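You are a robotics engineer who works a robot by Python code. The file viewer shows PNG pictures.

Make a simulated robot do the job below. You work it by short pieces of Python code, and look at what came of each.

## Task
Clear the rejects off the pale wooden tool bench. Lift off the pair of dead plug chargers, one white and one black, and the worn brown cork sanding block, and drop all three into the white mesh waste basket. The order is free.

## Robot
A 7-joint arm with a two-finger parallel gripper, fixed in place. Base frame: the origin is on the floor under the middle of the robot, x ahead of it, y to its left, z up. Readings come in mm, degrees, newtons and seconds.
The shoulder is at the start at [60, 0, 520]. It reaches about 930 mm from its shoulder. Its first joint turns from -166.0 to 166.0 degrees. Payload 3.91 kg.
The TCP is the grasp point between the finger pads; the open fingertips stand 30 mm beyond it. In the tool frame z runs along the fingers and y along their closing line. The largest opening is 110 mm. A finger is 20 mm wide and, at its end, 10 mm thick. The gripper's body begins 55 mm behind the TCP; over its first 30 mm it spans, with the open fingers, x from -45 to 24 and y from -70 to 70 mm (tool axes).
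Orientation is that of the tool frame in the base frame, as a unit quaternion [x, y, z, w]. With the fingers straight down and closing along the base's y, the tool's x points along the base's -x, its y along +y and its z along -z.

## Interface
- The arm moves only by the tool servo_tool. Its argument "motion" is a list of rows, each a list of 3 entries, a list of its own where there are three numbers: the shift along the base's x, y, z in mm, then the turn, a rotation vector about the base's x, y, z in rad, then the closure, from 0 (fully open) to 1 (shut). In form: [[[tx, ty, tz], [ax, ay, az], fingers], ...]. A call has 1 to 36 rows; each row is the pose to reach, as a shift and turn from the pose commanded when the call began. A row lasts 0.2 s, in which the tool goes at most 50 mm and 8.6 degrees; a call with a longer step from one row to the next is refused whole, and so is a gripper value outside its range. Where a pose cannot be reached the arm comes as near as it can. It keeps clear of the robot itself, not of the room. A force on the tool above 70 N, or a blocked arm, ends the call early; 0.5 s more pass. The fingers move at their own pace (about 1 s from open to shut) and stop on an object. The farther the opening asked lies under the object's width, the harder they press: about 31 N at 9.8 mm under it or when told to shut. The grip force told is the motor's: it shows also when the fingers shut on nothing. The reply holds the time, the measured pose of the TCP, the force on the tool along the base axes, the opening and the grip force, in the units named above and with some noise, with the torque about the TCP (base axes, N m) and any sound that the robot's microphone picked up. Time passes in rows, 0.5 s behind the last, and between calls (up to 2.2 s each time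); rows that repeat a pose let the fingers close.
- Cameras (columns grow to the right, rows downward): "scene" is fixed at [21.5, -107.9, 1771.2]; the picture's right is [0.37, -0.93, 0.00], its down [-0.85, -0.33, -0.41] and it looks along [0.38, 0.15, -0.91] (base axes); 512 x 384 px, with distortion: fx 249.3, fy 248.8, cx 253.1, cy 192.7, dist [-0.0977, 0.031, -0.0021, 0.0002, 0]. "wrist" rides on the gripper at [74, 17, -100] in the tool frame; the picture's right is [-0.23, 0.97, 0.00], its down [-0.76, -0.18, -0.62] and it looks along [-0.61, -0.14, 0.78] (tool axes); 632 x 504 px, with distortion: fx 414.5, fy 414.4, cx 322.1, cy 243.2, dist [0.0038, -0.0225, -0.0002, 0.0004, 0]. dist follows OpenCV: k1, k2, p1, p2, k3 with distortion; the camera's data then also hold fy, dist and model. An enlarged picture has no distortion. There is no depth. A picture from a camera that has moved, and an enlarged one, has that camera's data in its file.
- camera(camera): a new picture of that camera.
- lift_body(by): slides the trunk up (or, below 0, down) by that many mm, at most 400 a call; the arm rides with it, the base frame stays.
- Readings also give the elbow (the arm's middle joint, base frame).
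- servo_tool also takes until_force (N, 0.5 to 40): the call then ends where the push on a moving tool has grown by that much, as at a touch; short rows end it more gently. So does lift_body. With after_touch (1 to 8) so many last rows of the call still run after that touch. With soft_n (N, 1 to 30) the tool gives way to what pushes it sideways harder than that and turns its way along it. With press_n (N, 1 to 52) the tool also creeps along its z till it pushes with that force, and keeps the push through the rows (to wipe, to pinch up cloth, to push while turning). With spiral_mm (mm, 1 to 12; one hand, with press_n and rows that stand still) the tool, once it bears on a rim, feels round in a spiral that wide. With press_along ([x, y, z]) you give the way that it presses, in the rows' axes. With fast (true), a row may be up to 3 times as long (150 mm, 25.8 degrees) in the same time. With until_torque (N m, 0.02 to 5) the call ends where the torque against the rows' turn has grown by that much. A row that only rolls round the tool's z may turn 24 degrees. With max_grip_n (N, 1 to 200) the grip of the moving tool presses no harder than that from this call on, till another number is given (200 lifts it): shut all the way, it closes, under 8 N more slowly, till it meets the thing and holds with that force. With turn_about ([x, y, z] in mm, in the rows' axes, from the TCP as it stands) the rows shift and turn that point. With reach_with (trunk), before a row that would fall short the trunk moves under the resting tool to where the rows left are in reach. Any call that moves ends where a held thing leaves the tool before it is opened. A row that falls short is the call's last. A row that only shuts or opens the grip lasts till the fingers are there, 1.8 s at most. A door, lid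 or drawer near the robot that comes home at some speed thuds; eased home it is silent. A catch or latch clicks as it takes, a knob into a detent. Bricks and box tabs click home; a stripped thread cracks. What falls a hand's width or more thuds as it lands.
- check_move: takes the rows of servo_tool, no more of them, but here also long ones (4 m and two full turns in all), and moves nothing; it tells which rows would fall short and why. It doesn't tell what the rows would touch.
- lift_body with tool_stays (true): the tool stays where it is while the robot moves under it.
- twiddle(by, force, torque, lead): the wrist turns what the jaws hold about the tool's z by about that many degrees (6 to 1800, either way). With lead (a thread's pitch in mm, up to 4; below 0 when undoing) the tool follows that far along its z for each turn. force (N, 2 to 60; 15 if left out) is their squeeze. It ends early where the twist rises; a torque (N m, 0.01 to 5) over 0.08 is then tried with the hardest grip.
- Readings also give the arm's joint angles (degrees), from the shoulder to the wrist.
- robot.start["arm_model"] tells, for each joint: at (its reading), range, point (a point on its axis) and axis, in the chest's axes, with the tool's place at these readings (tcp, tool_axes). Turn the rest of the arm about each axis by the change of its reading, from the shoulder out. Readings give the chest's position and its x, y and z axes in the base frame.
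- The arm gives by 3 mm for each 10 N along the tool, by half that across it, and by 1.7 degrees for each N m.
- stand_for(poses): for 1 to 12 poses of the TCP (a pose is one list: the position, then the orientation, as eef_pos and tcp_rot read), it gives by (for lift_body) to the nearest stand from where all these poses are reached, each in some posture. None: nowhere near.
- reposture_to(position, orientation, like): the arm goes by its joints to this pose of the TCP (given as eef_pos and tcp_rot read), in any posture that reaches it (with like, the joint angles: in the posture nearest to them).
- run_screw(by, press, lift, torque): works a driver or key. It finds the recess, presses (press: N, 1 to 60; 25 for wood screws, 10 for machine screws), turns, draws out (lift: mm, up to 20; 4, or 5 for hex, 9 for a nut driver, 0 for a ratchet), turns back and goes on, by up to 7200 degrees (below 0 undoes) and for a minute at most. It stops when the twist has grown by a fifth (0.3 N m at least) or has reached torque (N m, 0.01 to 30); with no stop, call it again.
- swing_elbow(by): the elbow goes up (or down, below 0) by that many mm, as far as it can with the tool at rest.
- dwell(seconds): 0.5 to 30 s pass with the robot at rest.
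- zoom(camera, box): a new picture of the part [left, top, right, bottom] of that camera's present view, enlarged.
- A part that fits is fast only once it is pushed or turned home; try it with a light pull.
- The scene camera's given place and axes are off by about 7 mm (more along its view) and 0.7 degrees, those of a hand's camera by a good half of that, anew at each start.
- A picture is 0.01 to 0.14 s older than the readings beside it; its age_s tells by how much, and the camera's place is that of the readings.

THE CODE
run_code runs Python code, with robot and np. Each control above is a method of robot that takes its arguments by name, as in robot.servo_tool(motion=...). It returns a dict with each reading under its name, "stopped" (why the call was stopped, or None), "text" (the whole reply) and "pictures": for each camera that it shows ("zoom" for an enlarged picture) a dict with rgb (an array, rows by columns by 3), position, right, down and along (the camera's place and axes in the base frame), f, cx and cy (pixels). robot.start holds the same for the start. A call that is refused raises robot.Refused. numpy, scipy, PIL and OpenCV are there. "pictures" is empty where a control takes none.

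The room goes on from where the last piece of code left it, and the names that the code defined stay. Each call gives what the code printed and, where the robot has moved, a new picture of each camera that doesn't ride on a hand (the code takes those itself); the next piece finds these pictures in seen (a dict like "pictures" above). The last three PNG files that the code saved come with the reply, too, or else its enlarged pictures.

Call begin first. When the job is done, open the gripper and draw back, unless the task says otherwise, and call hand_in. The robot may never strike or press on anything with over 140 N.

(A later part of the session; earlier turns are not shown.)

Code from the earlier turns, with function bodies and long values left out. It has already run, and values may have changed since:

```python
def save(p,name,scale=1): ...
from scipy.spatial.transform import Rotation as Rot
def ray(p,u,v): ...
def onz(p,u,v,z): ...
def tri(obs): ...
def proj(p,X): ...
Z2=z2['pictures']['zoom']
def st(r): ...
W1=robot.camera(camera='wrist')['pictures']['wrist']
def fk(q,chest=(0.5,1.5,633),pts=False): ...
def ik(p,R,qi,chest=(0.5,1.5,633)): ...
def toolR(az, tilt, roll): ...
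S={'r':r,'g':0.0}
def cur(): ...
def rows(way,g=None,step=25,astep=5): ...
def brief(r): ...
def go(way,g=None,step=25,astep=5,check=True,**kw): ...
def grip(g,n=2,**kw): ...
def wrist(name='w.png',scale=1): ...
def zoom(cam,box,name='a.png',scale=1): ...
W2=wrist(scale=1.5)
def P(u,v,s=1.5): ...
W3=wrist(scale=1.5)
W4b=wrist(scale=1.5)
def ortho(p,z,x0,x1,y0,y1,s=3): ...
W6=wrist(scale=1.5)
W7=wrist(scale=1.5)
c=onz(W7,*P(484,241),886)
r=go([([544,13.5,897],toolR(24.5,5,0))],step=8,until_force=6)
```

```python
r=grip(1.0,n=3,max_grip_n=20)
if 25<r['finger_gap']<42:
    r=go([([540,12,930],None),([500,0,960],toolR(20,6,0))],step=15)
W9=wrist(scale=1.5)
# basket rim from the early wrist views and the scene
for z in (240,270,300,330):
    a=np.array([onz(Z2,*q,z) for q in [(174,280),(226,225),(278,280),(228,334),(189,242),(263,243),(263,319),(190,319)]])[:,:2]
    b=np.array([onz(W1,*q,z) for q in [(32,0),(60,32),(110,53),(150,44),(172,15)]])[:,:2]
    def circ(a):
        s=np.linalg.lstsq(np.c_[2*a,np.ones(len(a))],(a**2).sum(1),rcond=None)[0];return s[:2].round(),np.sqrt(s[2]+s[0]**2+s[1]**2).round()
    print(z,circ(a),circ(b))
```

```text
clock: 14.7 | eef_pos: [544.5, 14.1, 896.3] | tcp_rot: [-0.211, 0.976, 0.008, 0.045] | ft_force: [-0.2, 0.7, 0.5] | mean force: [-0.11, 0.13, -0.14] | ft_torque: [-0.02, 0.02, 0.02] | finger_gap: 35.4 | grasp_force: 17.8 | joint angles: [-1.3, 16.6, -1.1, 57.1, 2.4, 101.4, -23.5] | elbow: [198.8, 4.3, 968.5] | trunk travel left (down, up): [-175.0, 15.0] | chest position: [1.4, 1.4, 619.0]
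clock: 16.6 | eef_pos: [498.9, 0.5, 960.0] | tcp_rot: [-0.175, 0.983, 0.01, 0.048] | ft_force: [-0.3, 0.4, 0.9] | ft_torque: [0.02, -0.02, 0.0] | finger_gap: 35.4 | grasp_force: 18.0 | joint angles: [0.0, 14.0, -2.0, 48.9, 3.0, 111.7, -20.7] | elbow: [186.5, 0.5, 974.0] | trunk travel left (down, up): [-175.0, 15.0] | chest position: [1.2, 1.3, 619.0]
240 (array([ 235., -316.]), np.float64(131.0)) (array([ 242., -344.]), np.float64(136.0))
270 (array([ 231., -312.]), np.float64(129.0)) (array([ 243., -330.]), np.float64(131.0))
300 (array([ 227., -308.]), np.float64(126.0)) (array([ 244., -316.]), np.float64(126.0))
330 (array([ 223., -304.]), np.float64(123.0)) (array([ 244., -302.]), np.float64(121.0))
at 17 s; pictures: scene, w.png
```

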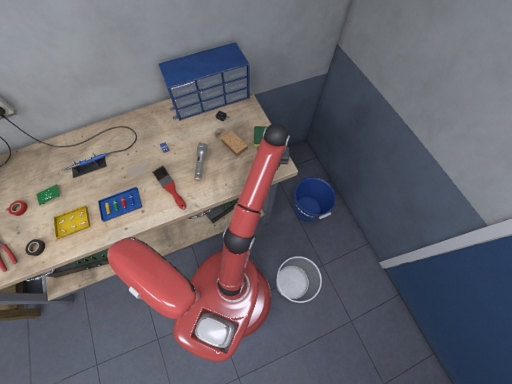

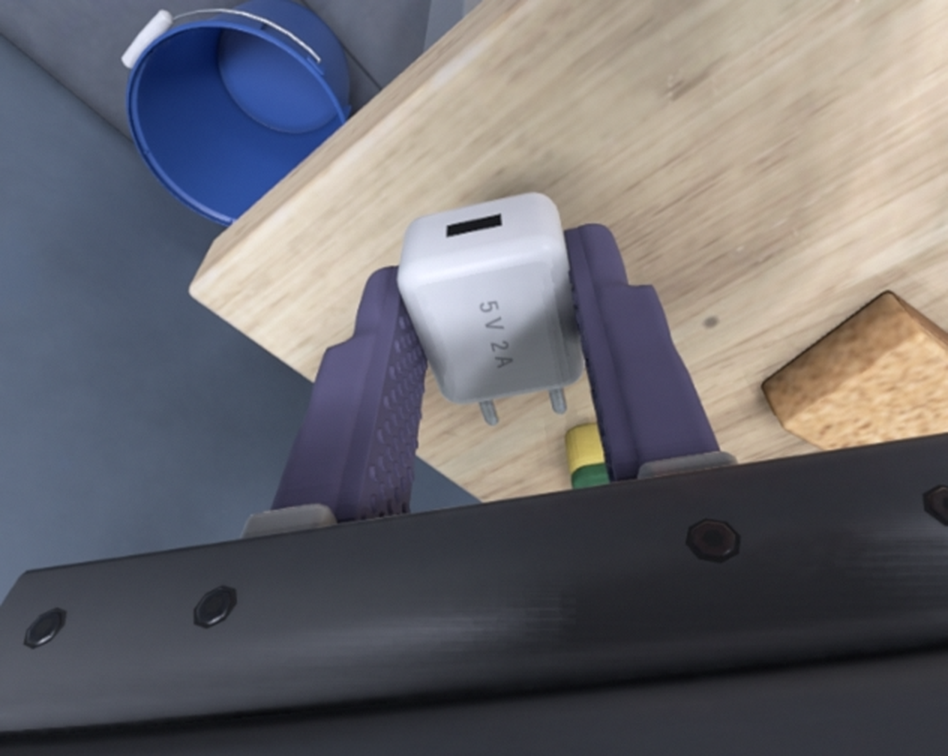

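```python
r=go([([430,-110,950],toolR(-5,4,0)),([340,-240,930],toolR(-35,0,0)),([260,-320,800],toolR(-55,0,0))],step=30,astep=5)
if r: 
    B1=wrist('w0.png',1.5)
    r=go([([240,-315,560],toolR(-60,0,0))],step=30)
    B2=wrist(scale=1.5)
```

```text
clock: 21.4 | eef_pos: [258.2, -321.6, 799.9] | tcp_rot: [0.463, 0.886, 0.0, 0.003] | ft_force: [-0.1, 0.7, 0.3] | ft_torque: [0.0, 0.01, 0.0] | finger_gap: 35.4 | grasp_force: 17.9 | joint angles: [28.3, -1.5, -29.3, 95.9, -0.6, 85.1, -2.4] | elbow: [70.6, -26.7, 993.4] | trunk travel left (down, up): [-175.0, 15.0] | chest position: [0.1, -0.2, 620.4]
clock: 23.7 | eef_pos: [243.0, -314.4, 560.8] | tcp_rot: [0.499, 0.867, 0.0, 0.0] | ft_force: [0.0, 0.0, -0.9] | ft_torque: [-0.03, 0.01, -0.01] | finger_gap: 35.4 | grasp_force: 17.8 | joint angles: [31.7, 9.7, -30.6, 126.9, 7.0, 44.9, -7.0] | elbow: [130.3, -64.4, 983.5] | trunk travel left (down, up): [-175.0, 15.0] | chest position: [0.2, -0.4, 620.4]
at 24 s; pictures: scene, w0.png, w.png
```

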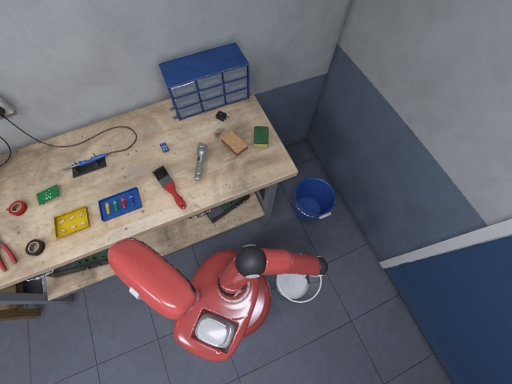

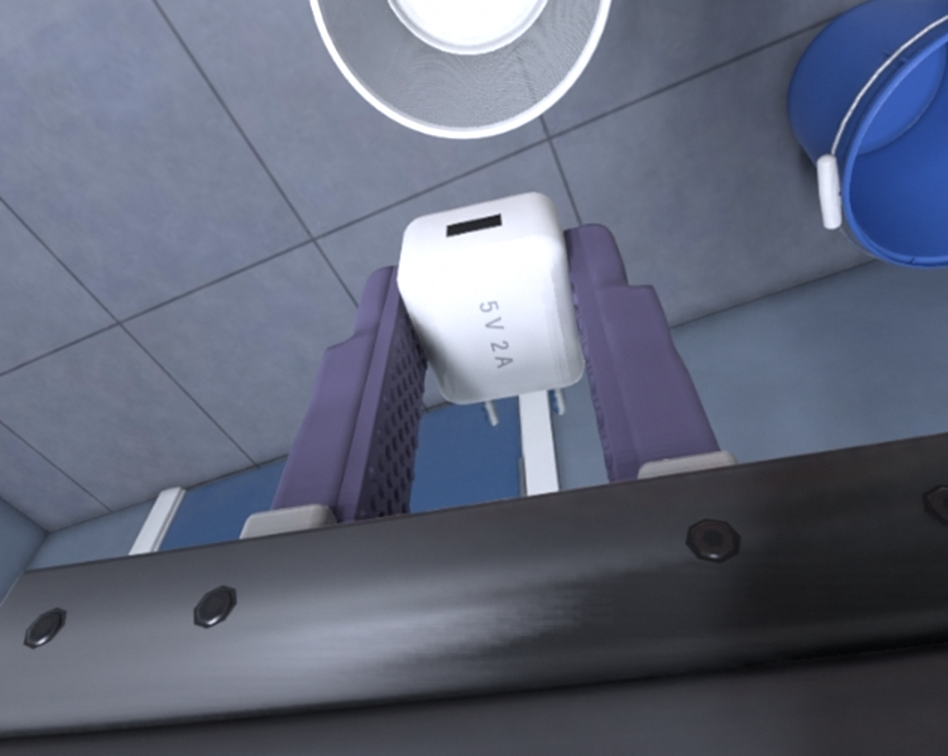

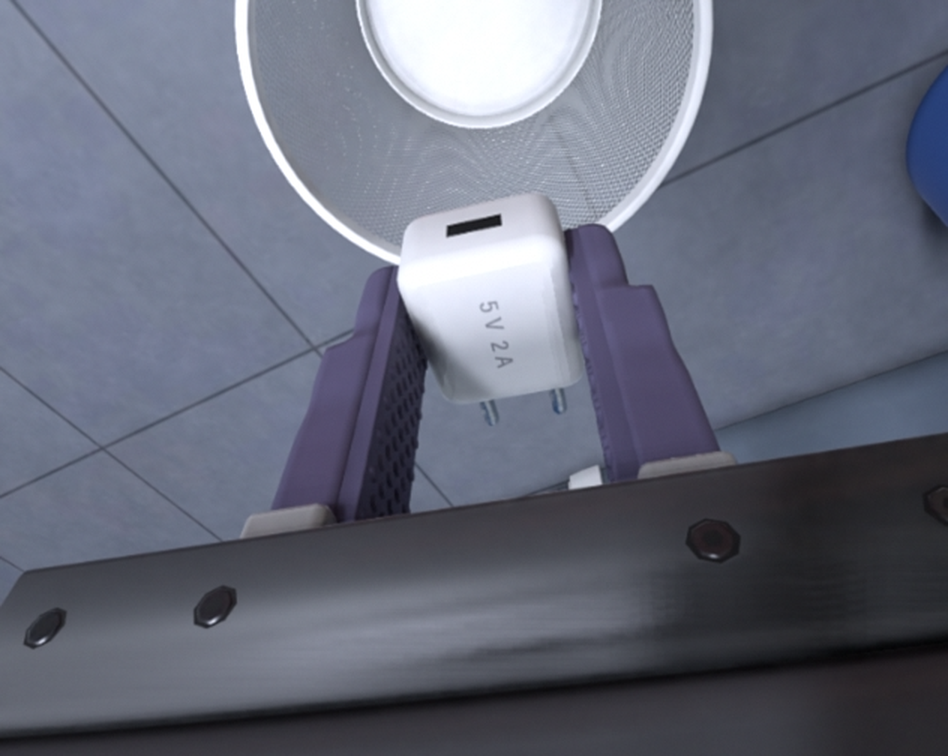

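```python
for z in (260,280,300,320):
    a=np.array([onz(B1,*P(*q),z) for q in [(314,3),(345,72),(400,118),(465,133),(535,112),(585,58),(606,3)]])[:,:2]
    b=np.array([onz(B2,*P(*q),z) for q in [(241,5),(250,85),(290,175),(345,232),(390,260),(620,215),(680,135),(705,40)]])[:,:2]
    print(z,circ(a),circ(b))
print(circ(np.array([onz(B2,*P(*q),10) for q in [(358,5),(385,78),(440,120),(480,128),(545,105),(590,50),(602,5)]])[:,:2]))
print(robot.check_move(motion=rows([([242,-318,220],toolR(-60,0,0))]))['text'])
print(robot.stand_for(poses=[[242,-318,200]+Rot.from_matrix(toolR(-60,0,0)).as_quat().tolist()])['text'])
```

```text
260 (array([ 243., -335.]), np.float64(133.0)) (array([ 241., -339.]), np.float64(136.0))
280 (array([ 242., -332.]), np.float64(129.0)) (array([ 240., -334.]), np.float64(129.0))
300 (array([ 242., -330.]), np.float64(125.0)) (array([ 239., -329.]), np.float64(122.0))
320 (array([ 242., -327.]), np.float64(120.0)) (array([ 238., -325.]), np.float64(115.0))
(array([ 243., -335.]), np.float64(112.0))
every row is in reach
by: 0.0
at 24 s; pictures: scene
```

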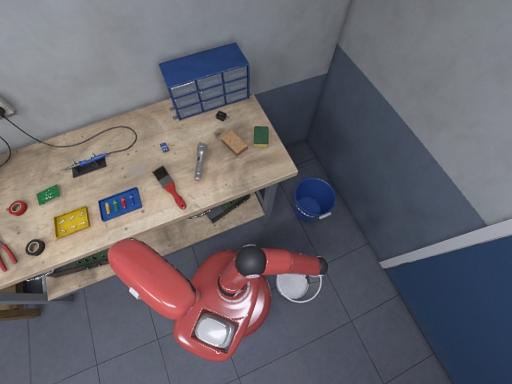

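```python
r=go([([244,-338,400],toolR(-60,0,0)),([244,-338,340],None)],step=30)
r=go([([244,-338,220],toolR(-60,0,0))],step=20,until_force=6)
B3=wrist(scale=1.5)
zz=zoom('scene',[255,225,345,315],'a.png',1.5)
```

```text
clock: 25.7 | eef_pos: [242.7, -334.0, 340.4] | tcp_rot: [0.499, 0.867, 0.0, -0.001] | ft_force: [-0.6, 0.1, -0.5] | ft_torque: [-0.01, -0.05, 0.04] | finger_gap: 35.4 | grasp_force: 18.2 | joint angles: [52.7, 41.4, -9.8, 127.7, 30.1, 13.0, -29.7] | elbow: [221.6, -224.4, 873.3] | trunk travel left (down, up): [-175.0, 15.0] | chest position: [0.2, -0.9, 620.0]
clock: 31.1 | eef_pos: [244.4, -342.3, 219.3] | tcp_rot: [0.501, 0.865, -0.001, 0.0] | ft_force: [1.0, 0.2, 0.2] | ft_torque: [0.03, 0.01, 0.0] | finger_gap: 35.4 | grasp_force: 18.1 | joint angles: [61.0, 60.6, -0.5, 118.6, 30.4, 0.7, -31.5] | elbow: [226.9, -302.6, 768.1] | trunk travel left (down, up): [-175.0, 15.0] | chest position: [0.2, -1.1, 620.0]
at 31 s; pictures: scene, w.png, a.png
```

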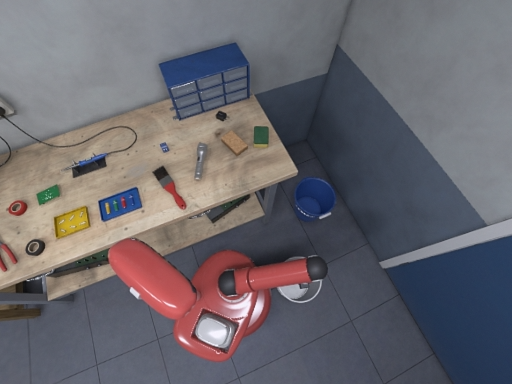

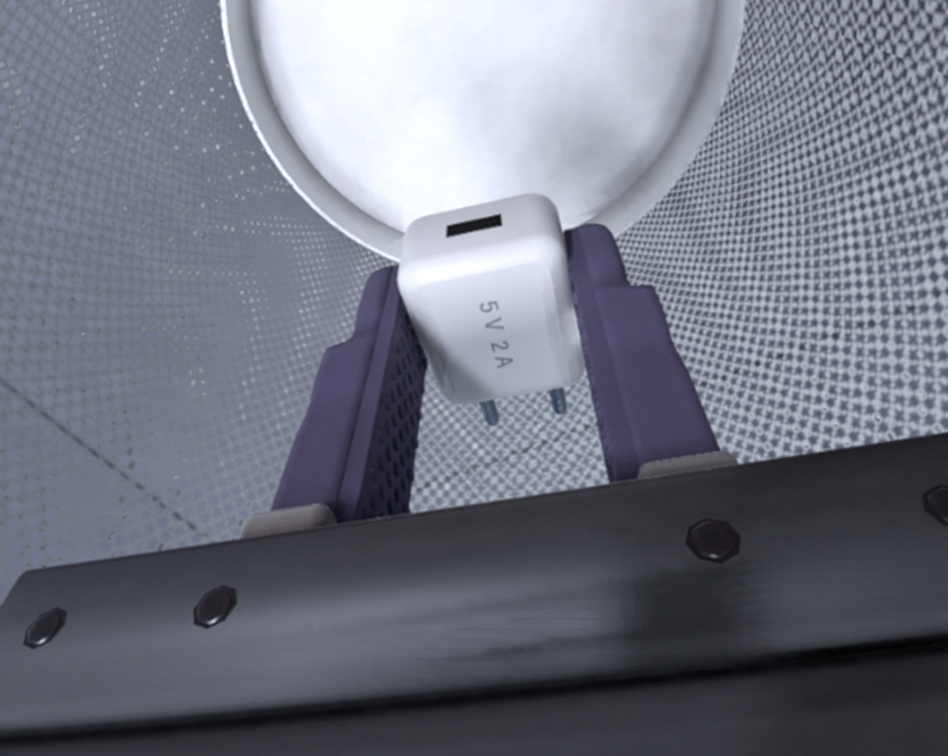

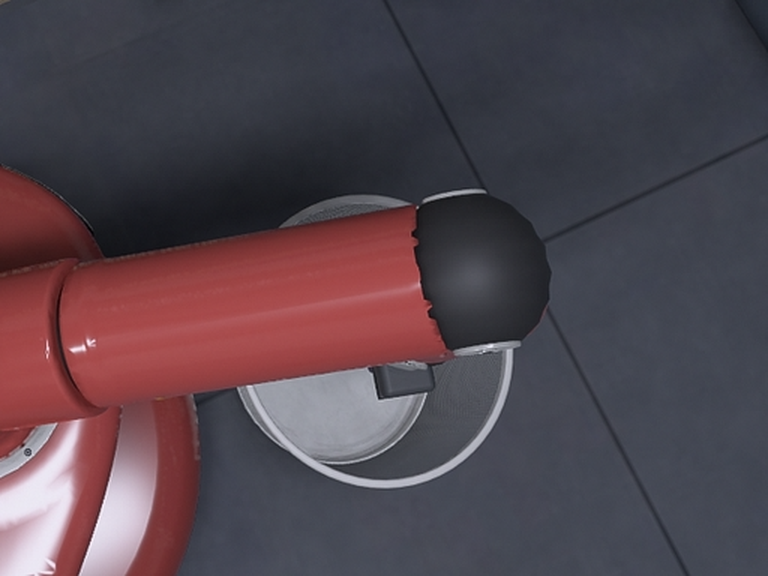

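```python
r=grip(0.3,n=3)
B4=wrist('w0.png',1.5)
r=go([([244,-338,400],toolR(-60,0,0)),([245,-325,600],None)],step=30)
zz=zoom('scene',[255,225,345,315],'a.png',1.5)
B5=wrist('w.png',1.5)
```

```text
clock: 32.3 | eef_pos: [245.7, -340.6, 218.4] | tcp_rot: [0.501, 0.865, 0.001, -0.002] | ft_force: [0.0, -1.4, 0.1] | mean force: [0.08, 0.01, -0.1] | ft_torque: [-0.01, 0.03, 0.02] | finger_gap: 77.5 | grasp_force: 0.1 | joint angles: [60.8, 60.7, -0.7, 118.5, 30.4, 0.9, -31.4] | elbow: [227.2, -301.8, 769.8] | trunk travel left (down, up): [-175.0, 15.0] | chest position: [0.2, -1.1, 620.0] | heard: thud
clock: 35.7 | eef_pos: [243.0, -325.1, 601.0] | tcp_rot: [0.5, 0.866, -0.003, 0.003] | ft_force: [0.1, 0.8, 0.3] | ft_torque: [0.0, -0.01, -0.01] | finger_gap: 77.5 | grasp_force: 0.1 | joint angles: [30.2, 6.7, -32.2, 122.3, 4.3, 51.6, -4.7] | elbow: [115.5, -52.5, 990.8] | trunk travel left (down, up): [-175.0, 15.0] | chest position: [1.2, 0.1, 620.7]
at 36 s; pictures: scene, w0.png, a.png, w.png
```

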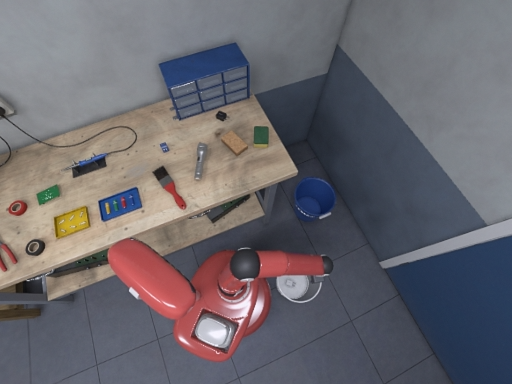

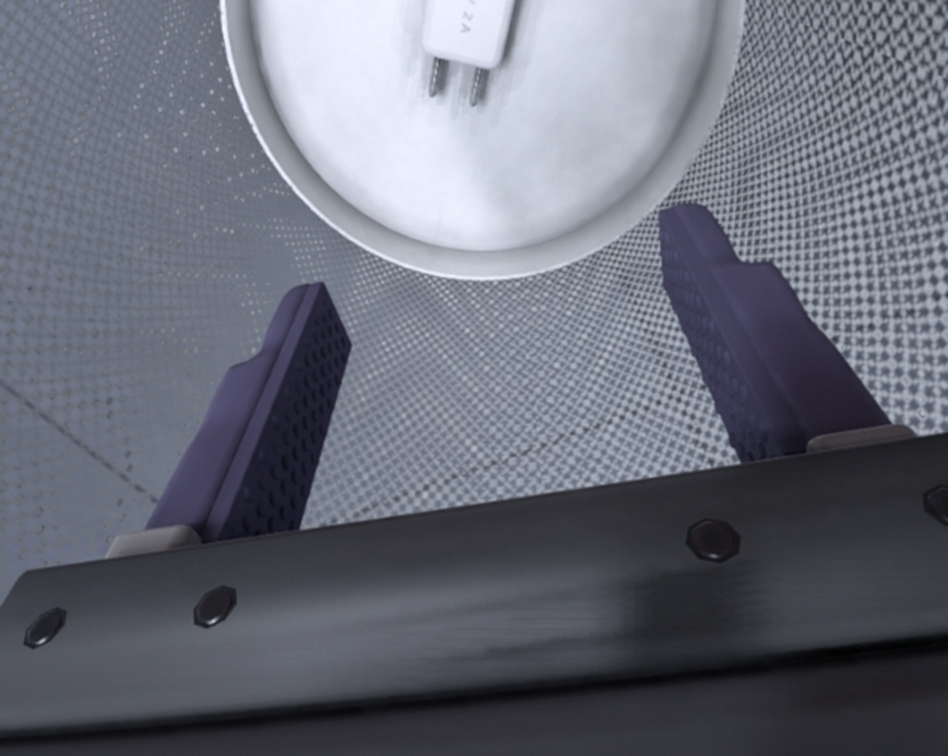

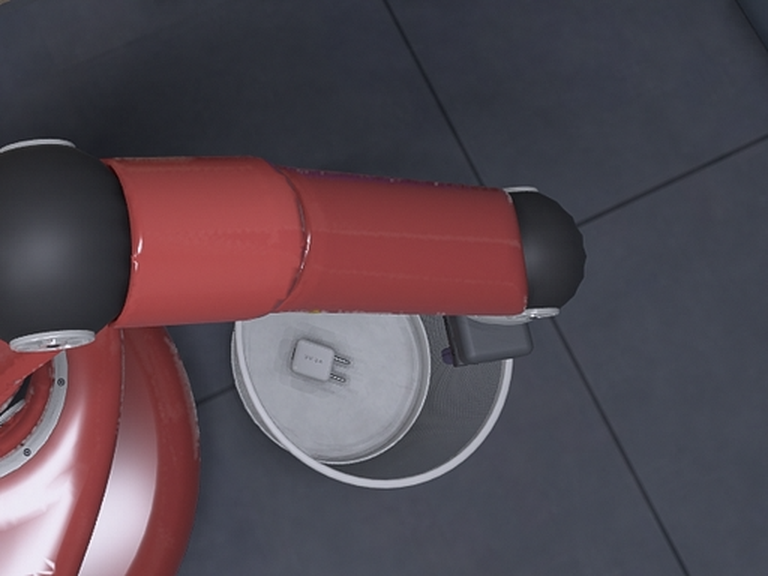

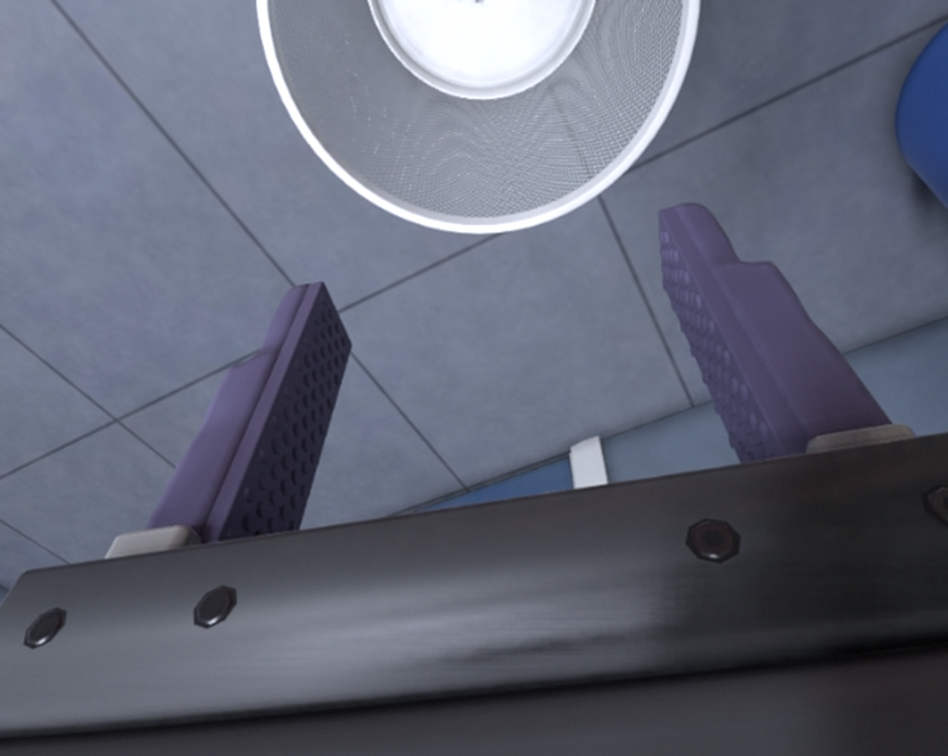

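```python
print([onz(W3,*P(*q),890).round() for q in [(568,228),(461,322),(640,412),(744,347)]])
r=go([([260,-320,800],toolR(-55,0,0)),([340,-240,940],toolR(-35,0,0)),([430,-110,960],toolR(-5,4,0))],g=0.0,step=35)
r=go([([500,60,965],toolR(30,12,0)),([560,170,960],toolR(62,24,0))],step=25)
C1=wrist(scale=1.5)
```

```text
[array([536., 162., 890.]), array([588., 136., 890.]), array([638., 233., 890.]), array([585., 257., 890.])]
clock: 40.5 | eef_pos: [428.9, -111.8, 958.1] | tcp_rot: [0.045, 0.998, -0.001, 0.033] | ft_force: [0.0, 0.1, 0.5] | ft_torque: [-0.03, 0.0, 0.01] | finger_gap: 110.2 | grasp_force: 0.0 | joint angles: [7.9, 5.0, -10.9, 61.4, 2.1, 109.9, -12.8] | elbow: [129.6, -16.2, 985.1] | trunk travel left (down, up): [-175.0, 15.0] | chest position: [-0.2, 1.4, 620.3]
clock: 44.0 | eef_pos: [560.0, 172.2, 961.6] | tcp_rot: [-0.505, 0.838, 0.107, 0.177] | ft_force: [-0.7, 0.7, -0.3] | ft_torque: [0.01, -0.03, -0.01] | finger_gap: 110.2 | grasp_force: 0.0 | joint angles: [-7.4, 24.4, 9.5, 35.9, 13.7, 102.8, -41.5] | elbow: [246.7, 31.5, 945.6] | trunk travel left (down, up): [-175.0, 15.0] | chest position: [0.8, 0.8, 619.9]
at 44 s; pictures: scene, w.png
```

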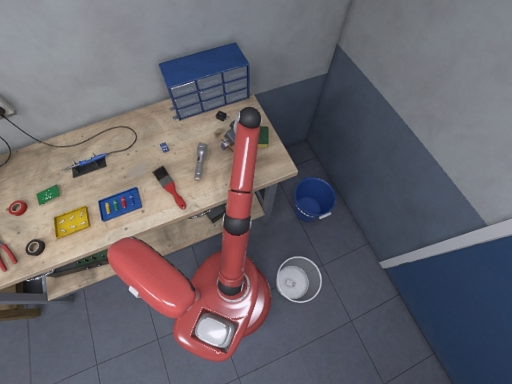

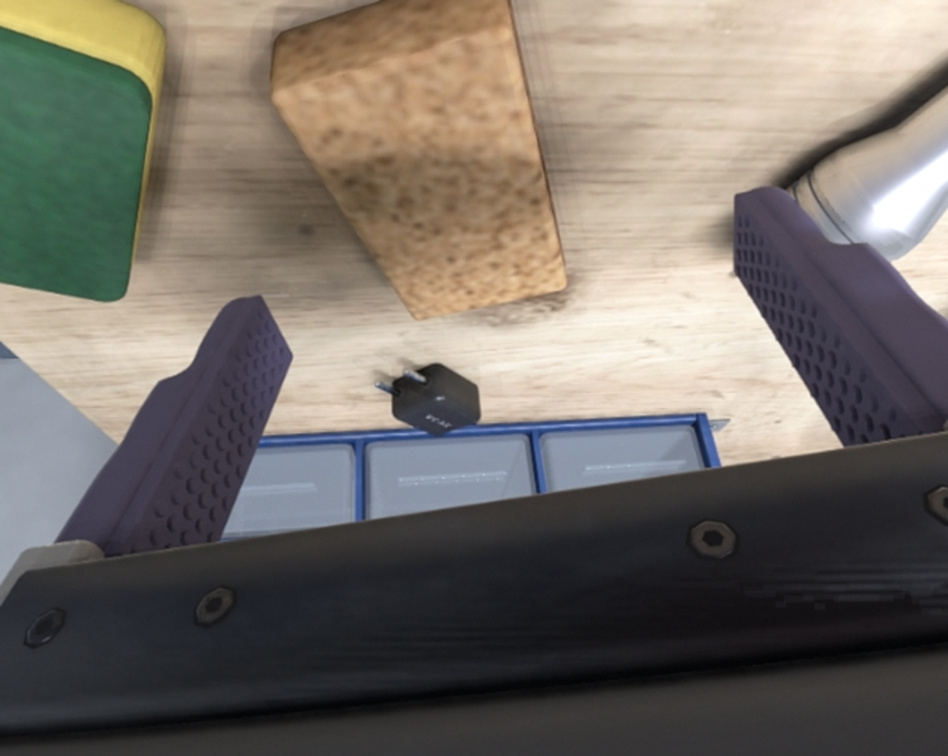

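```python
for a,b in [((568,228),(513,25)),((461,322),(273,97)),((640,412),(416,319)),((744,347),(566,288))]:
    print(tri([(W3,*P(*a)),(C1,*P(*b))]))
print('prongs',tri([(W3,*P(652,464)),(C1,*P(376,384))]),tri([(W3,*P(669,450)),(C1,*P(405,372))]))
print('cab',onz(C1,*P(703,414),862),onz(C1,*P(262,436),862))
print('sponge',onz(C1,*P(150,90),890),onz(C1,*P(122,298),890))
print('torch',onz(C1,*P(795,190),875))
for t in (10,15,20): print(t,robot.check_move(motion=rows([([583,193,900],toolR(62.5,t,0))]))['text'])
```

```text
(array([537.93705653, 163.89881384, 887.86761185]), [0.6, 0.6])
(array([595.63468612, 138.21241965, 883.85792267]), [1.4, 1.4])
(array([641.49491795, 234.98729198, 888.44983821]), [0.7, 0.7])
(array([585.01541356, 257.76123302, 891.29179759]), [1.4, 1.4])
prongs (array([710.40762393, 275.1707889 , 877.23627871]), [1.2, 1.2]) (array([690.1188327 , 276.06153861, 878.74954836]), [0.7, 0.7])
cab [624.7134531 506.5628853 862.       ] [837.4453728 290.1286658 862.       ]
sponge [610.93817085 115.89938883 890.        ] [699.26285637 147.92474853 890.        ]
torch [505.82871548 292.38298648 875.        ]
10 every row is in reach
15 every row is in reach
20 every row is in reach
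at 44 s; pictures: scene
```

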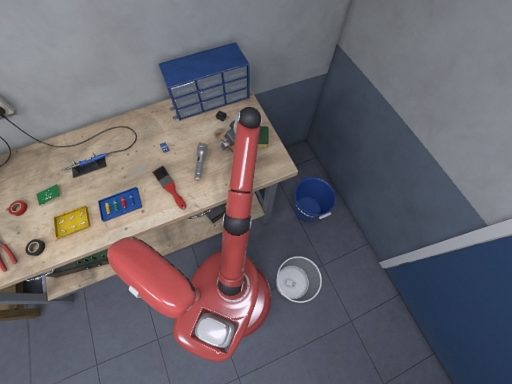

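```python
r=go([([582,180,930],toolR(64,17,0))],g=0.15,step=12)
r=robot.dwell(seconds=0.7);S['r']=r
C2=wrist(scale=1.5)
```

```text
clock: 45.3 | eef_pos: [581.3, 178.7, 930.3] | tcp_rot: [-0.524, 0.838, 0.079, 0.13] | ft_force: [0.4, 1.0, 0.5] | ft_torque: [0.0, 0.02, -0.01] | finger_gap: 94.3 | grasp_force: 0.1 | joint angles: [-11.3, 31.8, 8.2, 27.7, 8.5, 108.2, -42.6] | elbow: [283.4, 49.3, 919.0] | trunk travel left (down, up): [-175.0, 15.0] | chest position: [0.9, 0.8, 619.9]
at 46 s; pictures: scene, w.png
```

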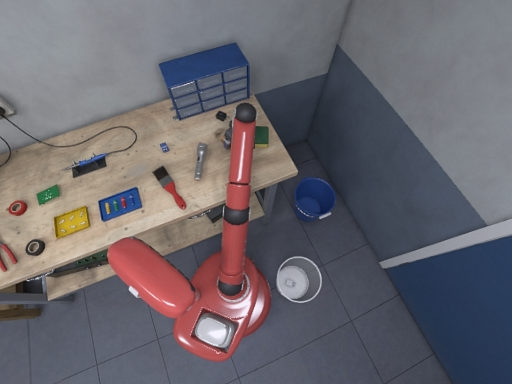

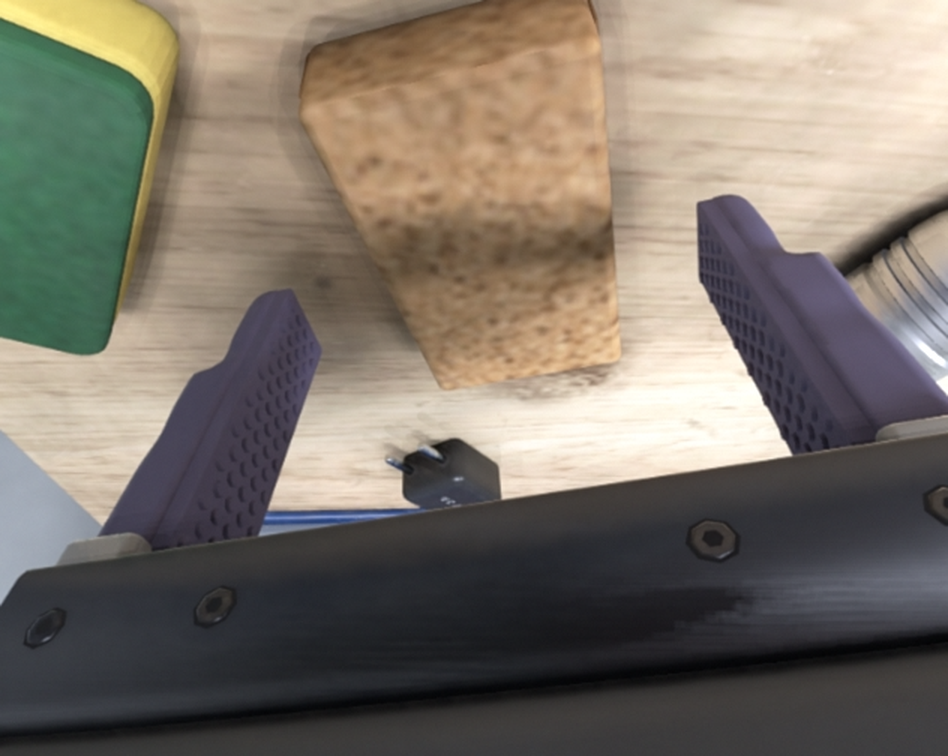

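```python
cs=np.array([onz(C2,*P(*q),889) for q in [(600,40),(301,112),(444,389),(620,360)]]);print(cs.round(),cs.mean(0))
r=go([([588,190.5,898],toolR(63.5,14,0))],step=8,until_force=6)
C3=wrist(scale=1.5)
```

```text
[[537. 163. 889.]
 [590. 136. 889.]
 [639. 234. 889.]
 [585. 261. 889.]] [587.69466019 198.27250513 889.        ]
clock: 47.9 | eef_pos: [590.6, 190.1, 897.3] | tcp_rot: [-0.522, 0.844, 0.067, 0.103] | ft_force: [-0.1, -0.2, -0.3] | ft_torque: [0.0, -0.01, 0.01] | finger_gap: 94.3 | grasp_force: 0.0 | joint angles: [-13.0, 31.3, 7.4, 34.3, 6.4, 104.4, -42.3] | elbow: [282.1, 59.3, 920.9] | trunk travel left (down, up): [-175.0, 15.0] | chest position: [1.0, 0.9, 619.9]
at 48 s; pictures: scene, w.png
```

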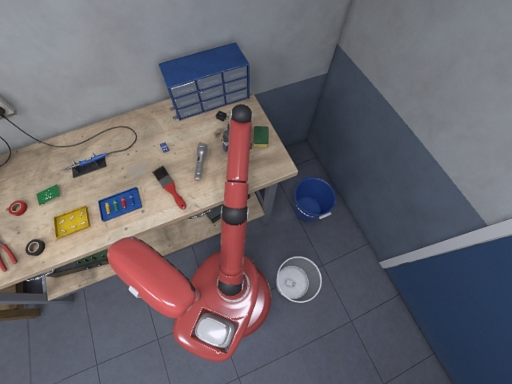

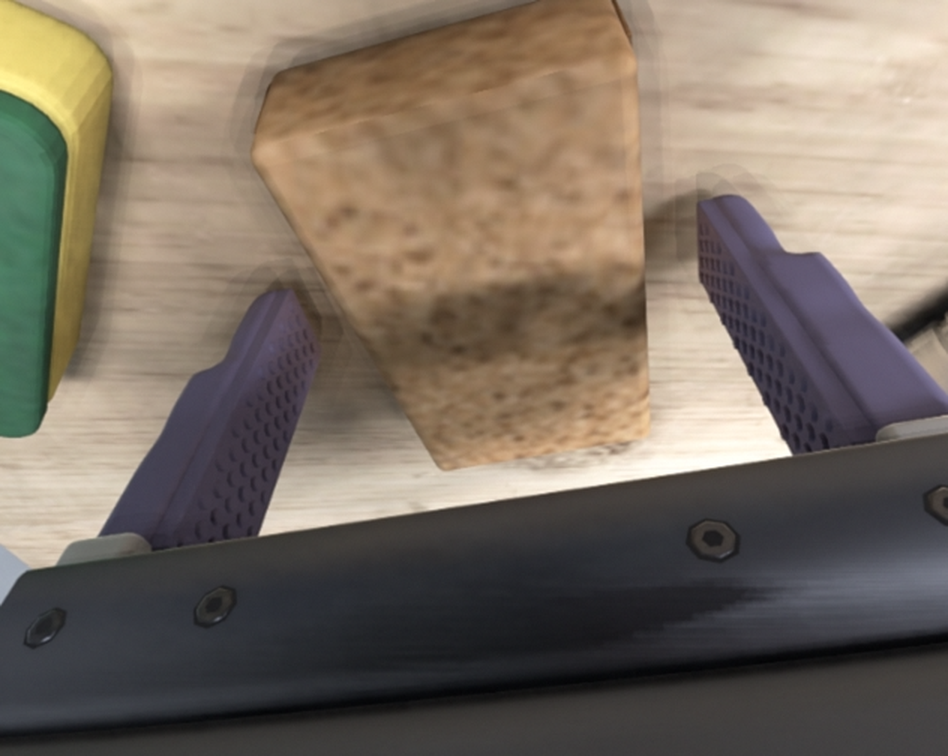

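```python
r=grip(1.0,n=3,max_grip_n=20)
if 50<r['finger_gap']<68:
    r=go([([586,186,925],toolR(63.5,16,0)),([555,165,960],toolR(60,20,0))],step=12)
C4=wrist(scale=1.5)
```

```text
clock: 50.0 | eef_pos: [590.4, 190.4, 897.4] | tcp_rot: [-0.523, 0.844, 0.065, 0.1] | ft_force: [0.2, -1.1, -0.6] | mean force: [0.11, 0.02, 0.09] | ft_torque: [-0.02, 0.0, 0.02] | finger_gap: 61.2 | grasp_force: 18.7 | joint angles: [-13.2, 31.7, 7.4, 33.5, 6.2, 105.1, -42.2] | elbow: [280.6, 57.7, 919.5] | trunk travel left (down, up): [-175.0, 15.0] | chest position: [0.9, 0.9, 619.8]
clock: 52.1 | eef_pos: [555.8, 166.2, 960.2] | tcp_rot: [-0.493, 0.852, 0.087, 0.152] | ft_force: [0.3, 0.5, -0.2] | ft_torque: [-0.02, 0.02, 0.0] | finger_gap: 61.2 | grasp_force: 18.2 | joint angles: [-9.1, 25.0, 8.6, 34.0, 10.6, 106.0, -39.4] | elbow: [251.1, 37.0, 942.6] | trunk travel left (down, up): [-175.0, 15.0] | chest position: [0.7, 0.7, 619.9]
at 52 s; pictures: scene, w.png
```

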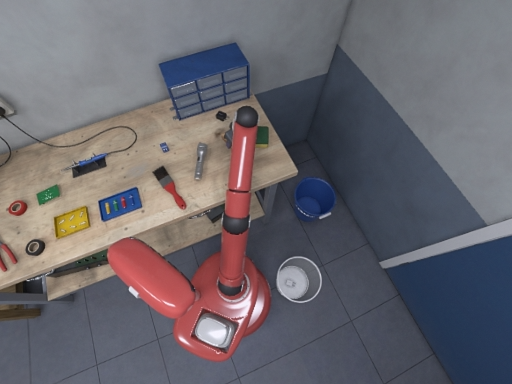

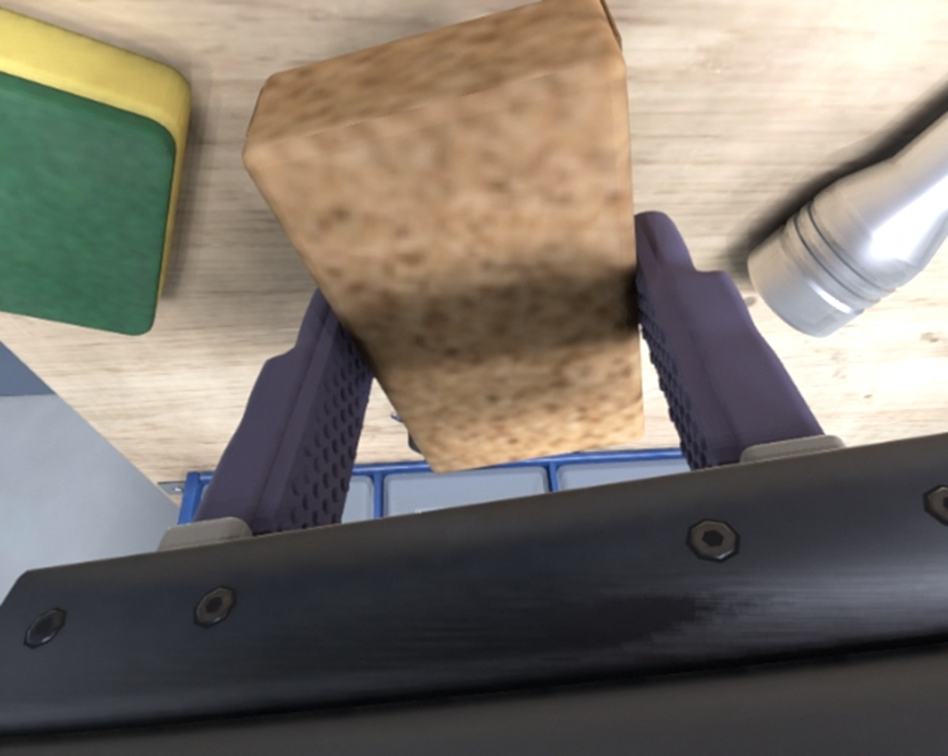

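```python
r=go([([490,60,965],toolR(30,12,0)),([430,-110,955],toolR(-5,5,0))],step=25)
assert r and 55<r['finger_gap']<66
r=go([([340,-240,930],toolR(-35,0,0)),([260,-320,800],toolR(-55,0,0)),([244,-335,560],toolR(-60,0,0))],step=30)
assert r and 55<r['finger_gap']<66
r=go([([244,-338,350],toolR(-60,0,0))],step=30)
D1=wrist('w0.png',1)
r=go([([244,-336,220],toolR(-60,0,0))],step=20,until_force=6)
D2=wrist(scale=1.5)
```

```text
clock: 55.5 | eef_pos: [428.0, -109.5, 955.1] | tcp_rot: [0.044, 0.998, -0.004, 0.044] | ft_force: [-0.1, 0.5, -0.6] | ft_torque: [-0.03, 0.02, 0.0] | finger_gap: 61.2 | grasp_force: 18.1 | joint angles: [8.0, 3.6, -10.3, 64.0, 1.6, 107.6, -12.6] | elbow: [117.7, -15.4, 991.5] | trunk travel left (down, up): [-175.0, 15.0] | chest position: [1.0, 1.4, 619.9]
clock: 60.5 | eef_pos: [243.6, -337.6, 559.4] | tcp_rot: [0.503, 0.865, -0.001, 0.0] | ft_force: [0.5, -0.3, 0.3] | ft_torque: [-0.02, -0.02, -0.01] | finger_gap: 61.2 | grasp_force: 18.3 | joint angles: [33.2, 12.9, -31.4, 123.4, 9.3, 45.8, -10.1] | elbow: [147.3, -79.8, 978.0] | trunk travel left (down, up): [-175.0, 15.0] | chest position: [-0.2, -0.8, 621.0]
clock: 63.1 | eef_pos: [245.9, -336.0, 351.2] | tcp_rot: [0.499, 0.867, 0.005, -0.001] | ft_force: [0.4, 0.4, -0.3] | ft_torque: [0.01, 0.0, 0.02] | finger_gap: 61.2 | grasp_force: 18.6 | joint angles: [50.7, 40.4, -12.2, 127.1, 32.0, 15.7, -31.4] | elbow: [224.5, -214.2, 880.4] | trunk travel left (down, up): [-175.0, 15.0] | chest position: [0.2, -1.3, 620.9]
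clock: 68.7 | eef_pos: [241.6, -334.1, 220.5] | tcp_rot: [0.498, 0.867, -0.003, 0.001] | ft_force: [-0.3, -0.1, -1.0] | ft_torque: [0.0, 0.02, -0.01] | finger_gap: 61.2 | grasp_force: 18.7 | joint angles: [61.6, 60.4, 0.3, 120.0, 33.0, -1.0, -34.7] | elbow: [223.4, -305.0, 771.0] | trunk travel left (down, up): [-175.0, 15.0] | chest position: [0.7, -1.3, 619.3]
at 69 s; pictures: scene, w0.png, w.png
```

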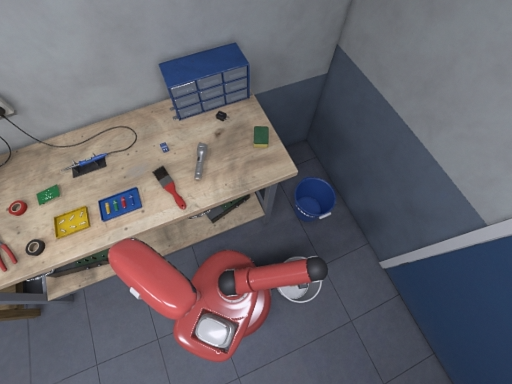

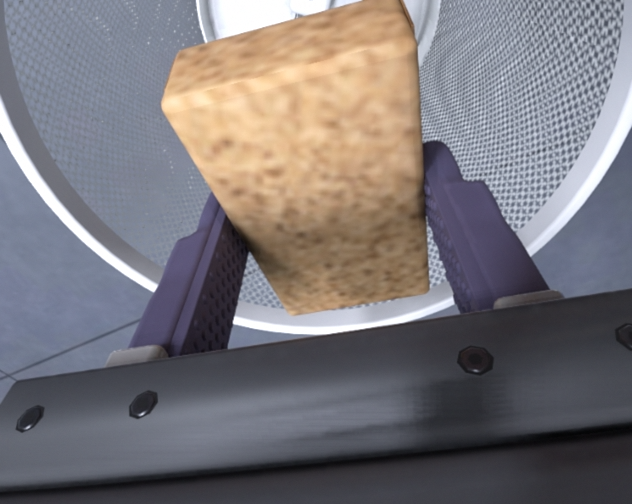

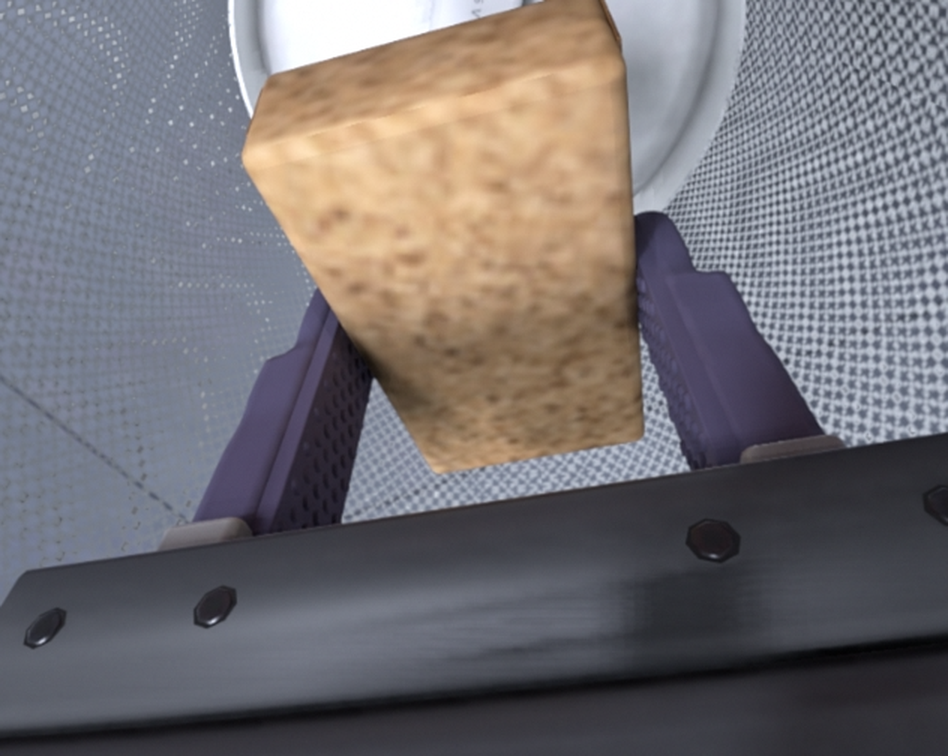

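```python
r=grip(0.15,n=3)
r=go([([244,-336,400],toolR(-60,0,0)),([245,-325,600],None),([260,-320,800],toolR(-55,0,0))],step=30)
zz=zoom('scene',[255,225,345,315],'a.png',1.5)
zc=zoom('scene',[150,35,290,140],'b.png',2)
```

```text
clock: 69.9 | eef_pos: [242.2, -337.4, 219.3] | tcp_rot: [0.502, 0.865, -0.003, 0.0] | ft_force: [-0.2, 0.9, -0.1] | mean force: [-0.05, 0.13, -0.17] | ft_torque: [0.0, -0.02, 0.03] | finger_gap: 92.8 | grasp_force: 0.0 | joint angles: [61.4, 60.6, 0.2, 119.8, 33.3, -0.9, -34.4] | elbow: [227.0, -300.3, 773.3] | trunk travel left (down, up): [-175.0, 15.0] | chest position: [0.7, -1.3, 619.3] | heard: thud
clock: 75.1 | eef_pos: [259.4, -317.9, 799.5] | tcp_rot: [0.46, 0.888, -0.001, 0.001] | ft_force: [0.4, -0.1, 0.0] | ft_torque: [0.01, 0.0, 0.03] | finger_gap: 92.8 | grasp_force: 0.1 | joint angles: [23.3, -2.0, -33.5, 96.3, -1.1, 85.2, -1.9] | elbow: [69.4, -29.1, 995.3] | trunk travel left (down, up): [-175.0, 15.0] | chest position: [0.0, -1.3, 620.2]
at 75 s; pictures: scene, a.png, b.png
```

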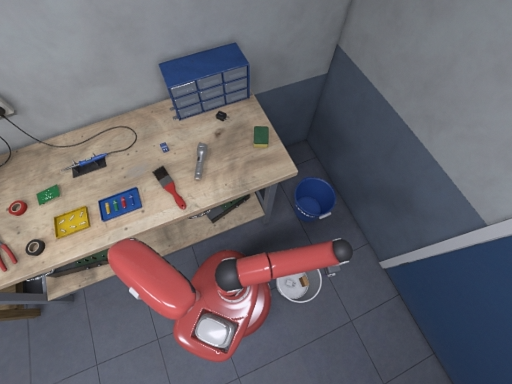

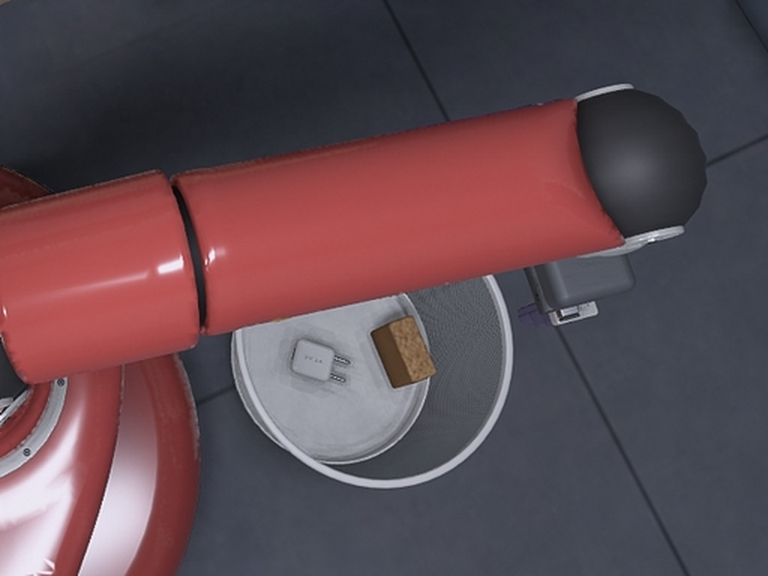

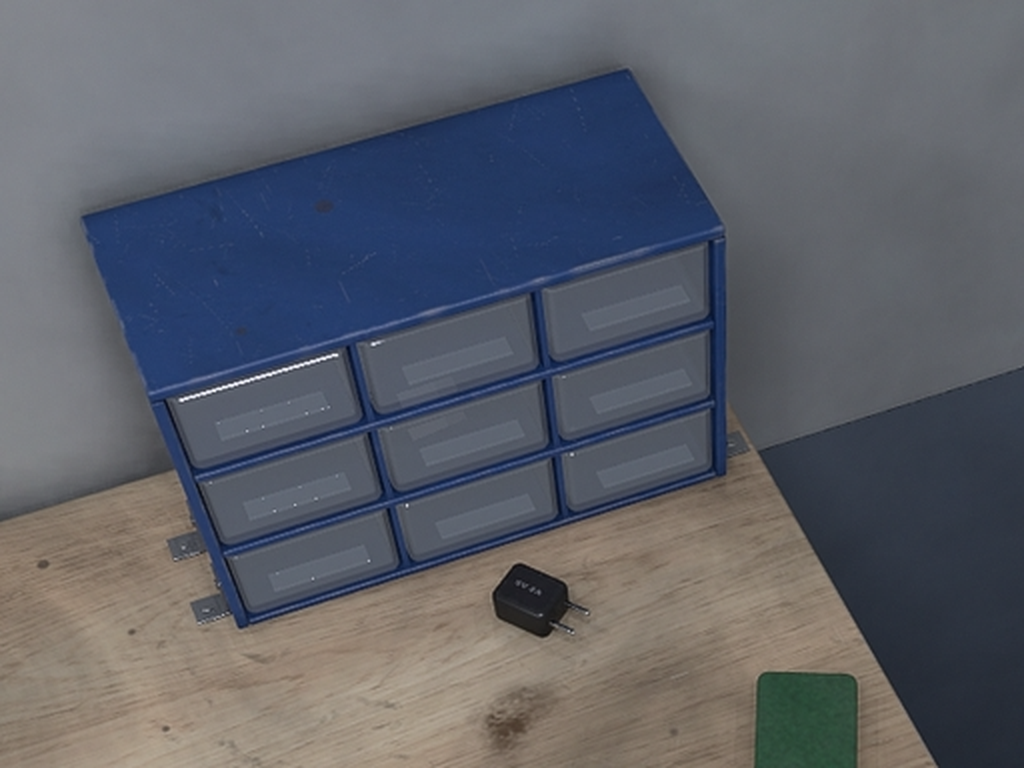

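```python
E=np.array([onz(W1,*q,861) for q in [(272,342),(400,197),(580,5)]]+[onz(W2,*P(*q),861) for q in [(91,291),(430,5)]]+[onz(W9,*P(*q),861) for q in [(191,290),(510,3)]])
print(E.round())
nb=np.array([np.cos(np.radians(45.5)),np.sin(np.radians(45.5)),0]);print(E@nb)
print([ (onz(zc,*P(*q,2),861)).round() for q in [(243,627),(726,474)]])
print([ (onz(zc,*P(*q,2),874)).round() for q in [(589,613),(574,633)]], onz(zc,*P(529,588,2),886).round())
DE=325
def segd(a,b):
    s=np.linspace(0,1,30)[:,None];X=a+(b-a)*s
    d=X@nb;dx=np.maximum(DE-d,0);dz=np.maximum(np.maximum(X[:,2]-861,0),0)
    return np.hypot(dx,dz).min()
def clear(q,chest=(0.5,1.5,633)):
    p,R,Pt=fk(q,np.array(chest),True)
    u=(Pt[2]-Pt[1]);u/=np.linalg.norm(u)
    f=(Pt[5]-Pt[4]);L=np.linalg.norm(f);f/=L
    return [round(x) for x in (segd(Pt[3],Pt[3]),segd(Pt[1],Pt[1]+u*375),segd(Pt[5]-f*345,Pt[5]))],Pt[3].round()
print('cork pose',clear([-13.2, 31.7, 7.4, 33.5, 6.2, 105.1, -42.2],(0.9,0.9,620)))
cb=np.array([702,314.])
def gpose(az,t,c=cb):
    a=np.array([np.cos(np.radians(az)),np.sin(np.radians(az))]);tr=np.radians(t)
    return np.r_[c+a*(6-30*np.sin(tr)),863.5+10*np.sin(tr)+30*np.cos(tr)]
for az in (0,20,35,50,60,70):
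    for t in (40,45,50,55,60):
        q,e1,e2=ik(gpose(az,t),toolR(az,t,0),[-20,35,0,30,0,80,0])
        print(az,t,q,e1,clear(q))
```

```text
[[ 515.  -53.  861.]
 [ 402.   62.  861.]
 [ 319.  153.  861.]
 [ 571. -101.  861.]
 [ 443.   23.  861.]
 [ 570. -102.  861.]
 [ 460.    4.  861.]]
[322.98922623 325.93212038 332.2408416  327.79835188 327.08520329
 326.85767411 325.1456204 ]
[array([619., 495., 861.]), array([865., 243., 861.])]
[array([706., 278., 874.]), array([686., 280., 874.])] [701. 318. 886.]
cork pose ([104, 139, 129], array([282.,  57., 919.]))
0 40 [-34.9  43.2 -10.9  24.2 -11.2  77.6  28.2] 0.0 ([20, 53, 57], array([297., 157., 881.]))
0 45 [-38.1  35.9 -12.5  40.5 -15.3  65.1  32. ] 0.0 ([65, 97, 99], array([262., 148., 915.]))
0 50 [-40.9  31.8 -14.4  50.3 -19.7  56.   36.3] 0.0 ([90, 121, 117], array([239., 143., 932.]))
0 55 [-44.1  28.9 -17.1  58.  -24.8  48.   41.5] 0.0 ([108, 137, 125], array([221., 141., 944.]))
0 60 [-48.   27.  -21.1  64.4 -30.5  40.9  47.8] 0.0 ([121, 149, 128], array([205., 141., 951.]))
20 40 [-28.2  35.8  -1.7  37.7  -4.   66.9   7.4] 0.0 ([70, 104, 102], array([281., 118., 915.]))
20 45 [-28.7  30.4  -1.9  49.3  -5.3  55.7   8.6] 0.0 ([103, 135, 126], array([256., 106., 937.]))
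20 50 [-29.4  26.5  -2.4  58.1  -6.7  45.9  10.1] 0.0 ([127, 156, 137], array([236.,  98., 951.]))
20 55 [-30.5  23.6  -3.7  65.3  -8.4  36.8  12. ] 0.0 ([145, 172, 141], array([221.,  92., 961.]))
20 60 [-32.5  21.4  -6.1  71.6 -10.2  28.   14.4] 0.0 ([158, 183, 128], array([207.,  89., 968.]))
35 40 [-21.7  36.2   5.7  37.    3.3  67.5 -10.2] 0.0 ([73, 108, 103], array([293.,  97., 913.]))
35 45 [-20.1  30.8   6.8  48.8   4.6  56.3 -11.4] 0.0 ([108, 141, 127], array([269.,  82., 936.]))
35 50 [-18.5  27.    8.2  57.6   6.3  46.5 -13.1] 0.0 ([133, 163, 137], array([251.,  70., 950.]))
35 55 [-16.5  24.1  10.1  64.9   8.4  37.5 -15.4] 0.0 ([152, 180, 140], array([238.,  60., 960.]))
35 60 [-13.6  22.   13.5  71.1  10.7  28.7 -18.3] 0.0 ([167, 193, 129], array([228.,  50., 967.]))
50 40 [-17.   41.7  11.9  27.2   9.2  75.5 -26.1] 0.0 ([45, 82, 77], array([323.,  89., 888.]))
50 45 [-13.5  35.1  14.4  42.   12.3  63.4 -29.2] 0.0 ([90, 126, 111], array([297.,  67., 918.]))
50 50 [-10.2  31.1  17.   51.6  16.   54.1 -32.9] 0.0 ([119, 153, 126], array([279.,  51., 935.]))
50 55 [ -6.6  28.4  20.3  59.2  20.4  45.9 -37.5] 0.0 ([140, 172, 130], array([267.,  38., 946.]))
50 60 [ -2.   26.7  25.3  65.6  25.1  38.3 -43.1] 0.0 ([156, 187, 129], array([258.,  24., 952.]))
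60 40 [-16.7  49.6  13.3  12.1  13.   85.9 -34.6] 4.0 ([7, 36, 31], array([354.,  98., 848.]))
60 45 [-11.6  40.8  18.   32.   15.1  72.3 -38.3] 0.0 ([60, 97, 85], array([324.,  67., 893.]))
60 50 [ -7.4  36.1  21.2  43.7  19.3  62.6 -42.6] 0.0 ([95, 132, 108], array([306.,  46., 915.]))
60 55 [ -3.4  33.2  24.6  52.1  24.1  54.8 -47.4] 0.0 ([119, 155, 117], array([293.,  30., 928.]))
60 60 [  0.9  31.5  28.8  58.8  29.3  48.  -53.2] 0.0 ([137, 172, 117], array([284.,  15., 935.]))
70 40 [-14.4  50.5  18.4  12.1  14.1  88.4 -43.6] 14.5 ([9, 36, 28], array([359.,  90., 844.]))
70 45 [-13.3  51.   18.7  12.1  17.8  86.2 -44.7] 4.4 ([10, 37, 26], array([363.,  85., 841.]))
70 50 [ -7.8  44.   23.6  29.3  20.5  74.9 -49.1] 0.0 ([51, 87, 71], array([341.,  54., 878.]))
70 55 [ -3.   40.   27.4  40.7  25.   66.2 -53.9] 0.0 ([83, 120, 91], array([325.,  32., 898.]))
70 60 [  1.3  37.8  31.2  48.6  29.8  59.5 -59.1] 0.0 ([105, 143, 98], array([316.,  14., 909.]))
at 75 s; pictures: none, as the robot has not moved
```

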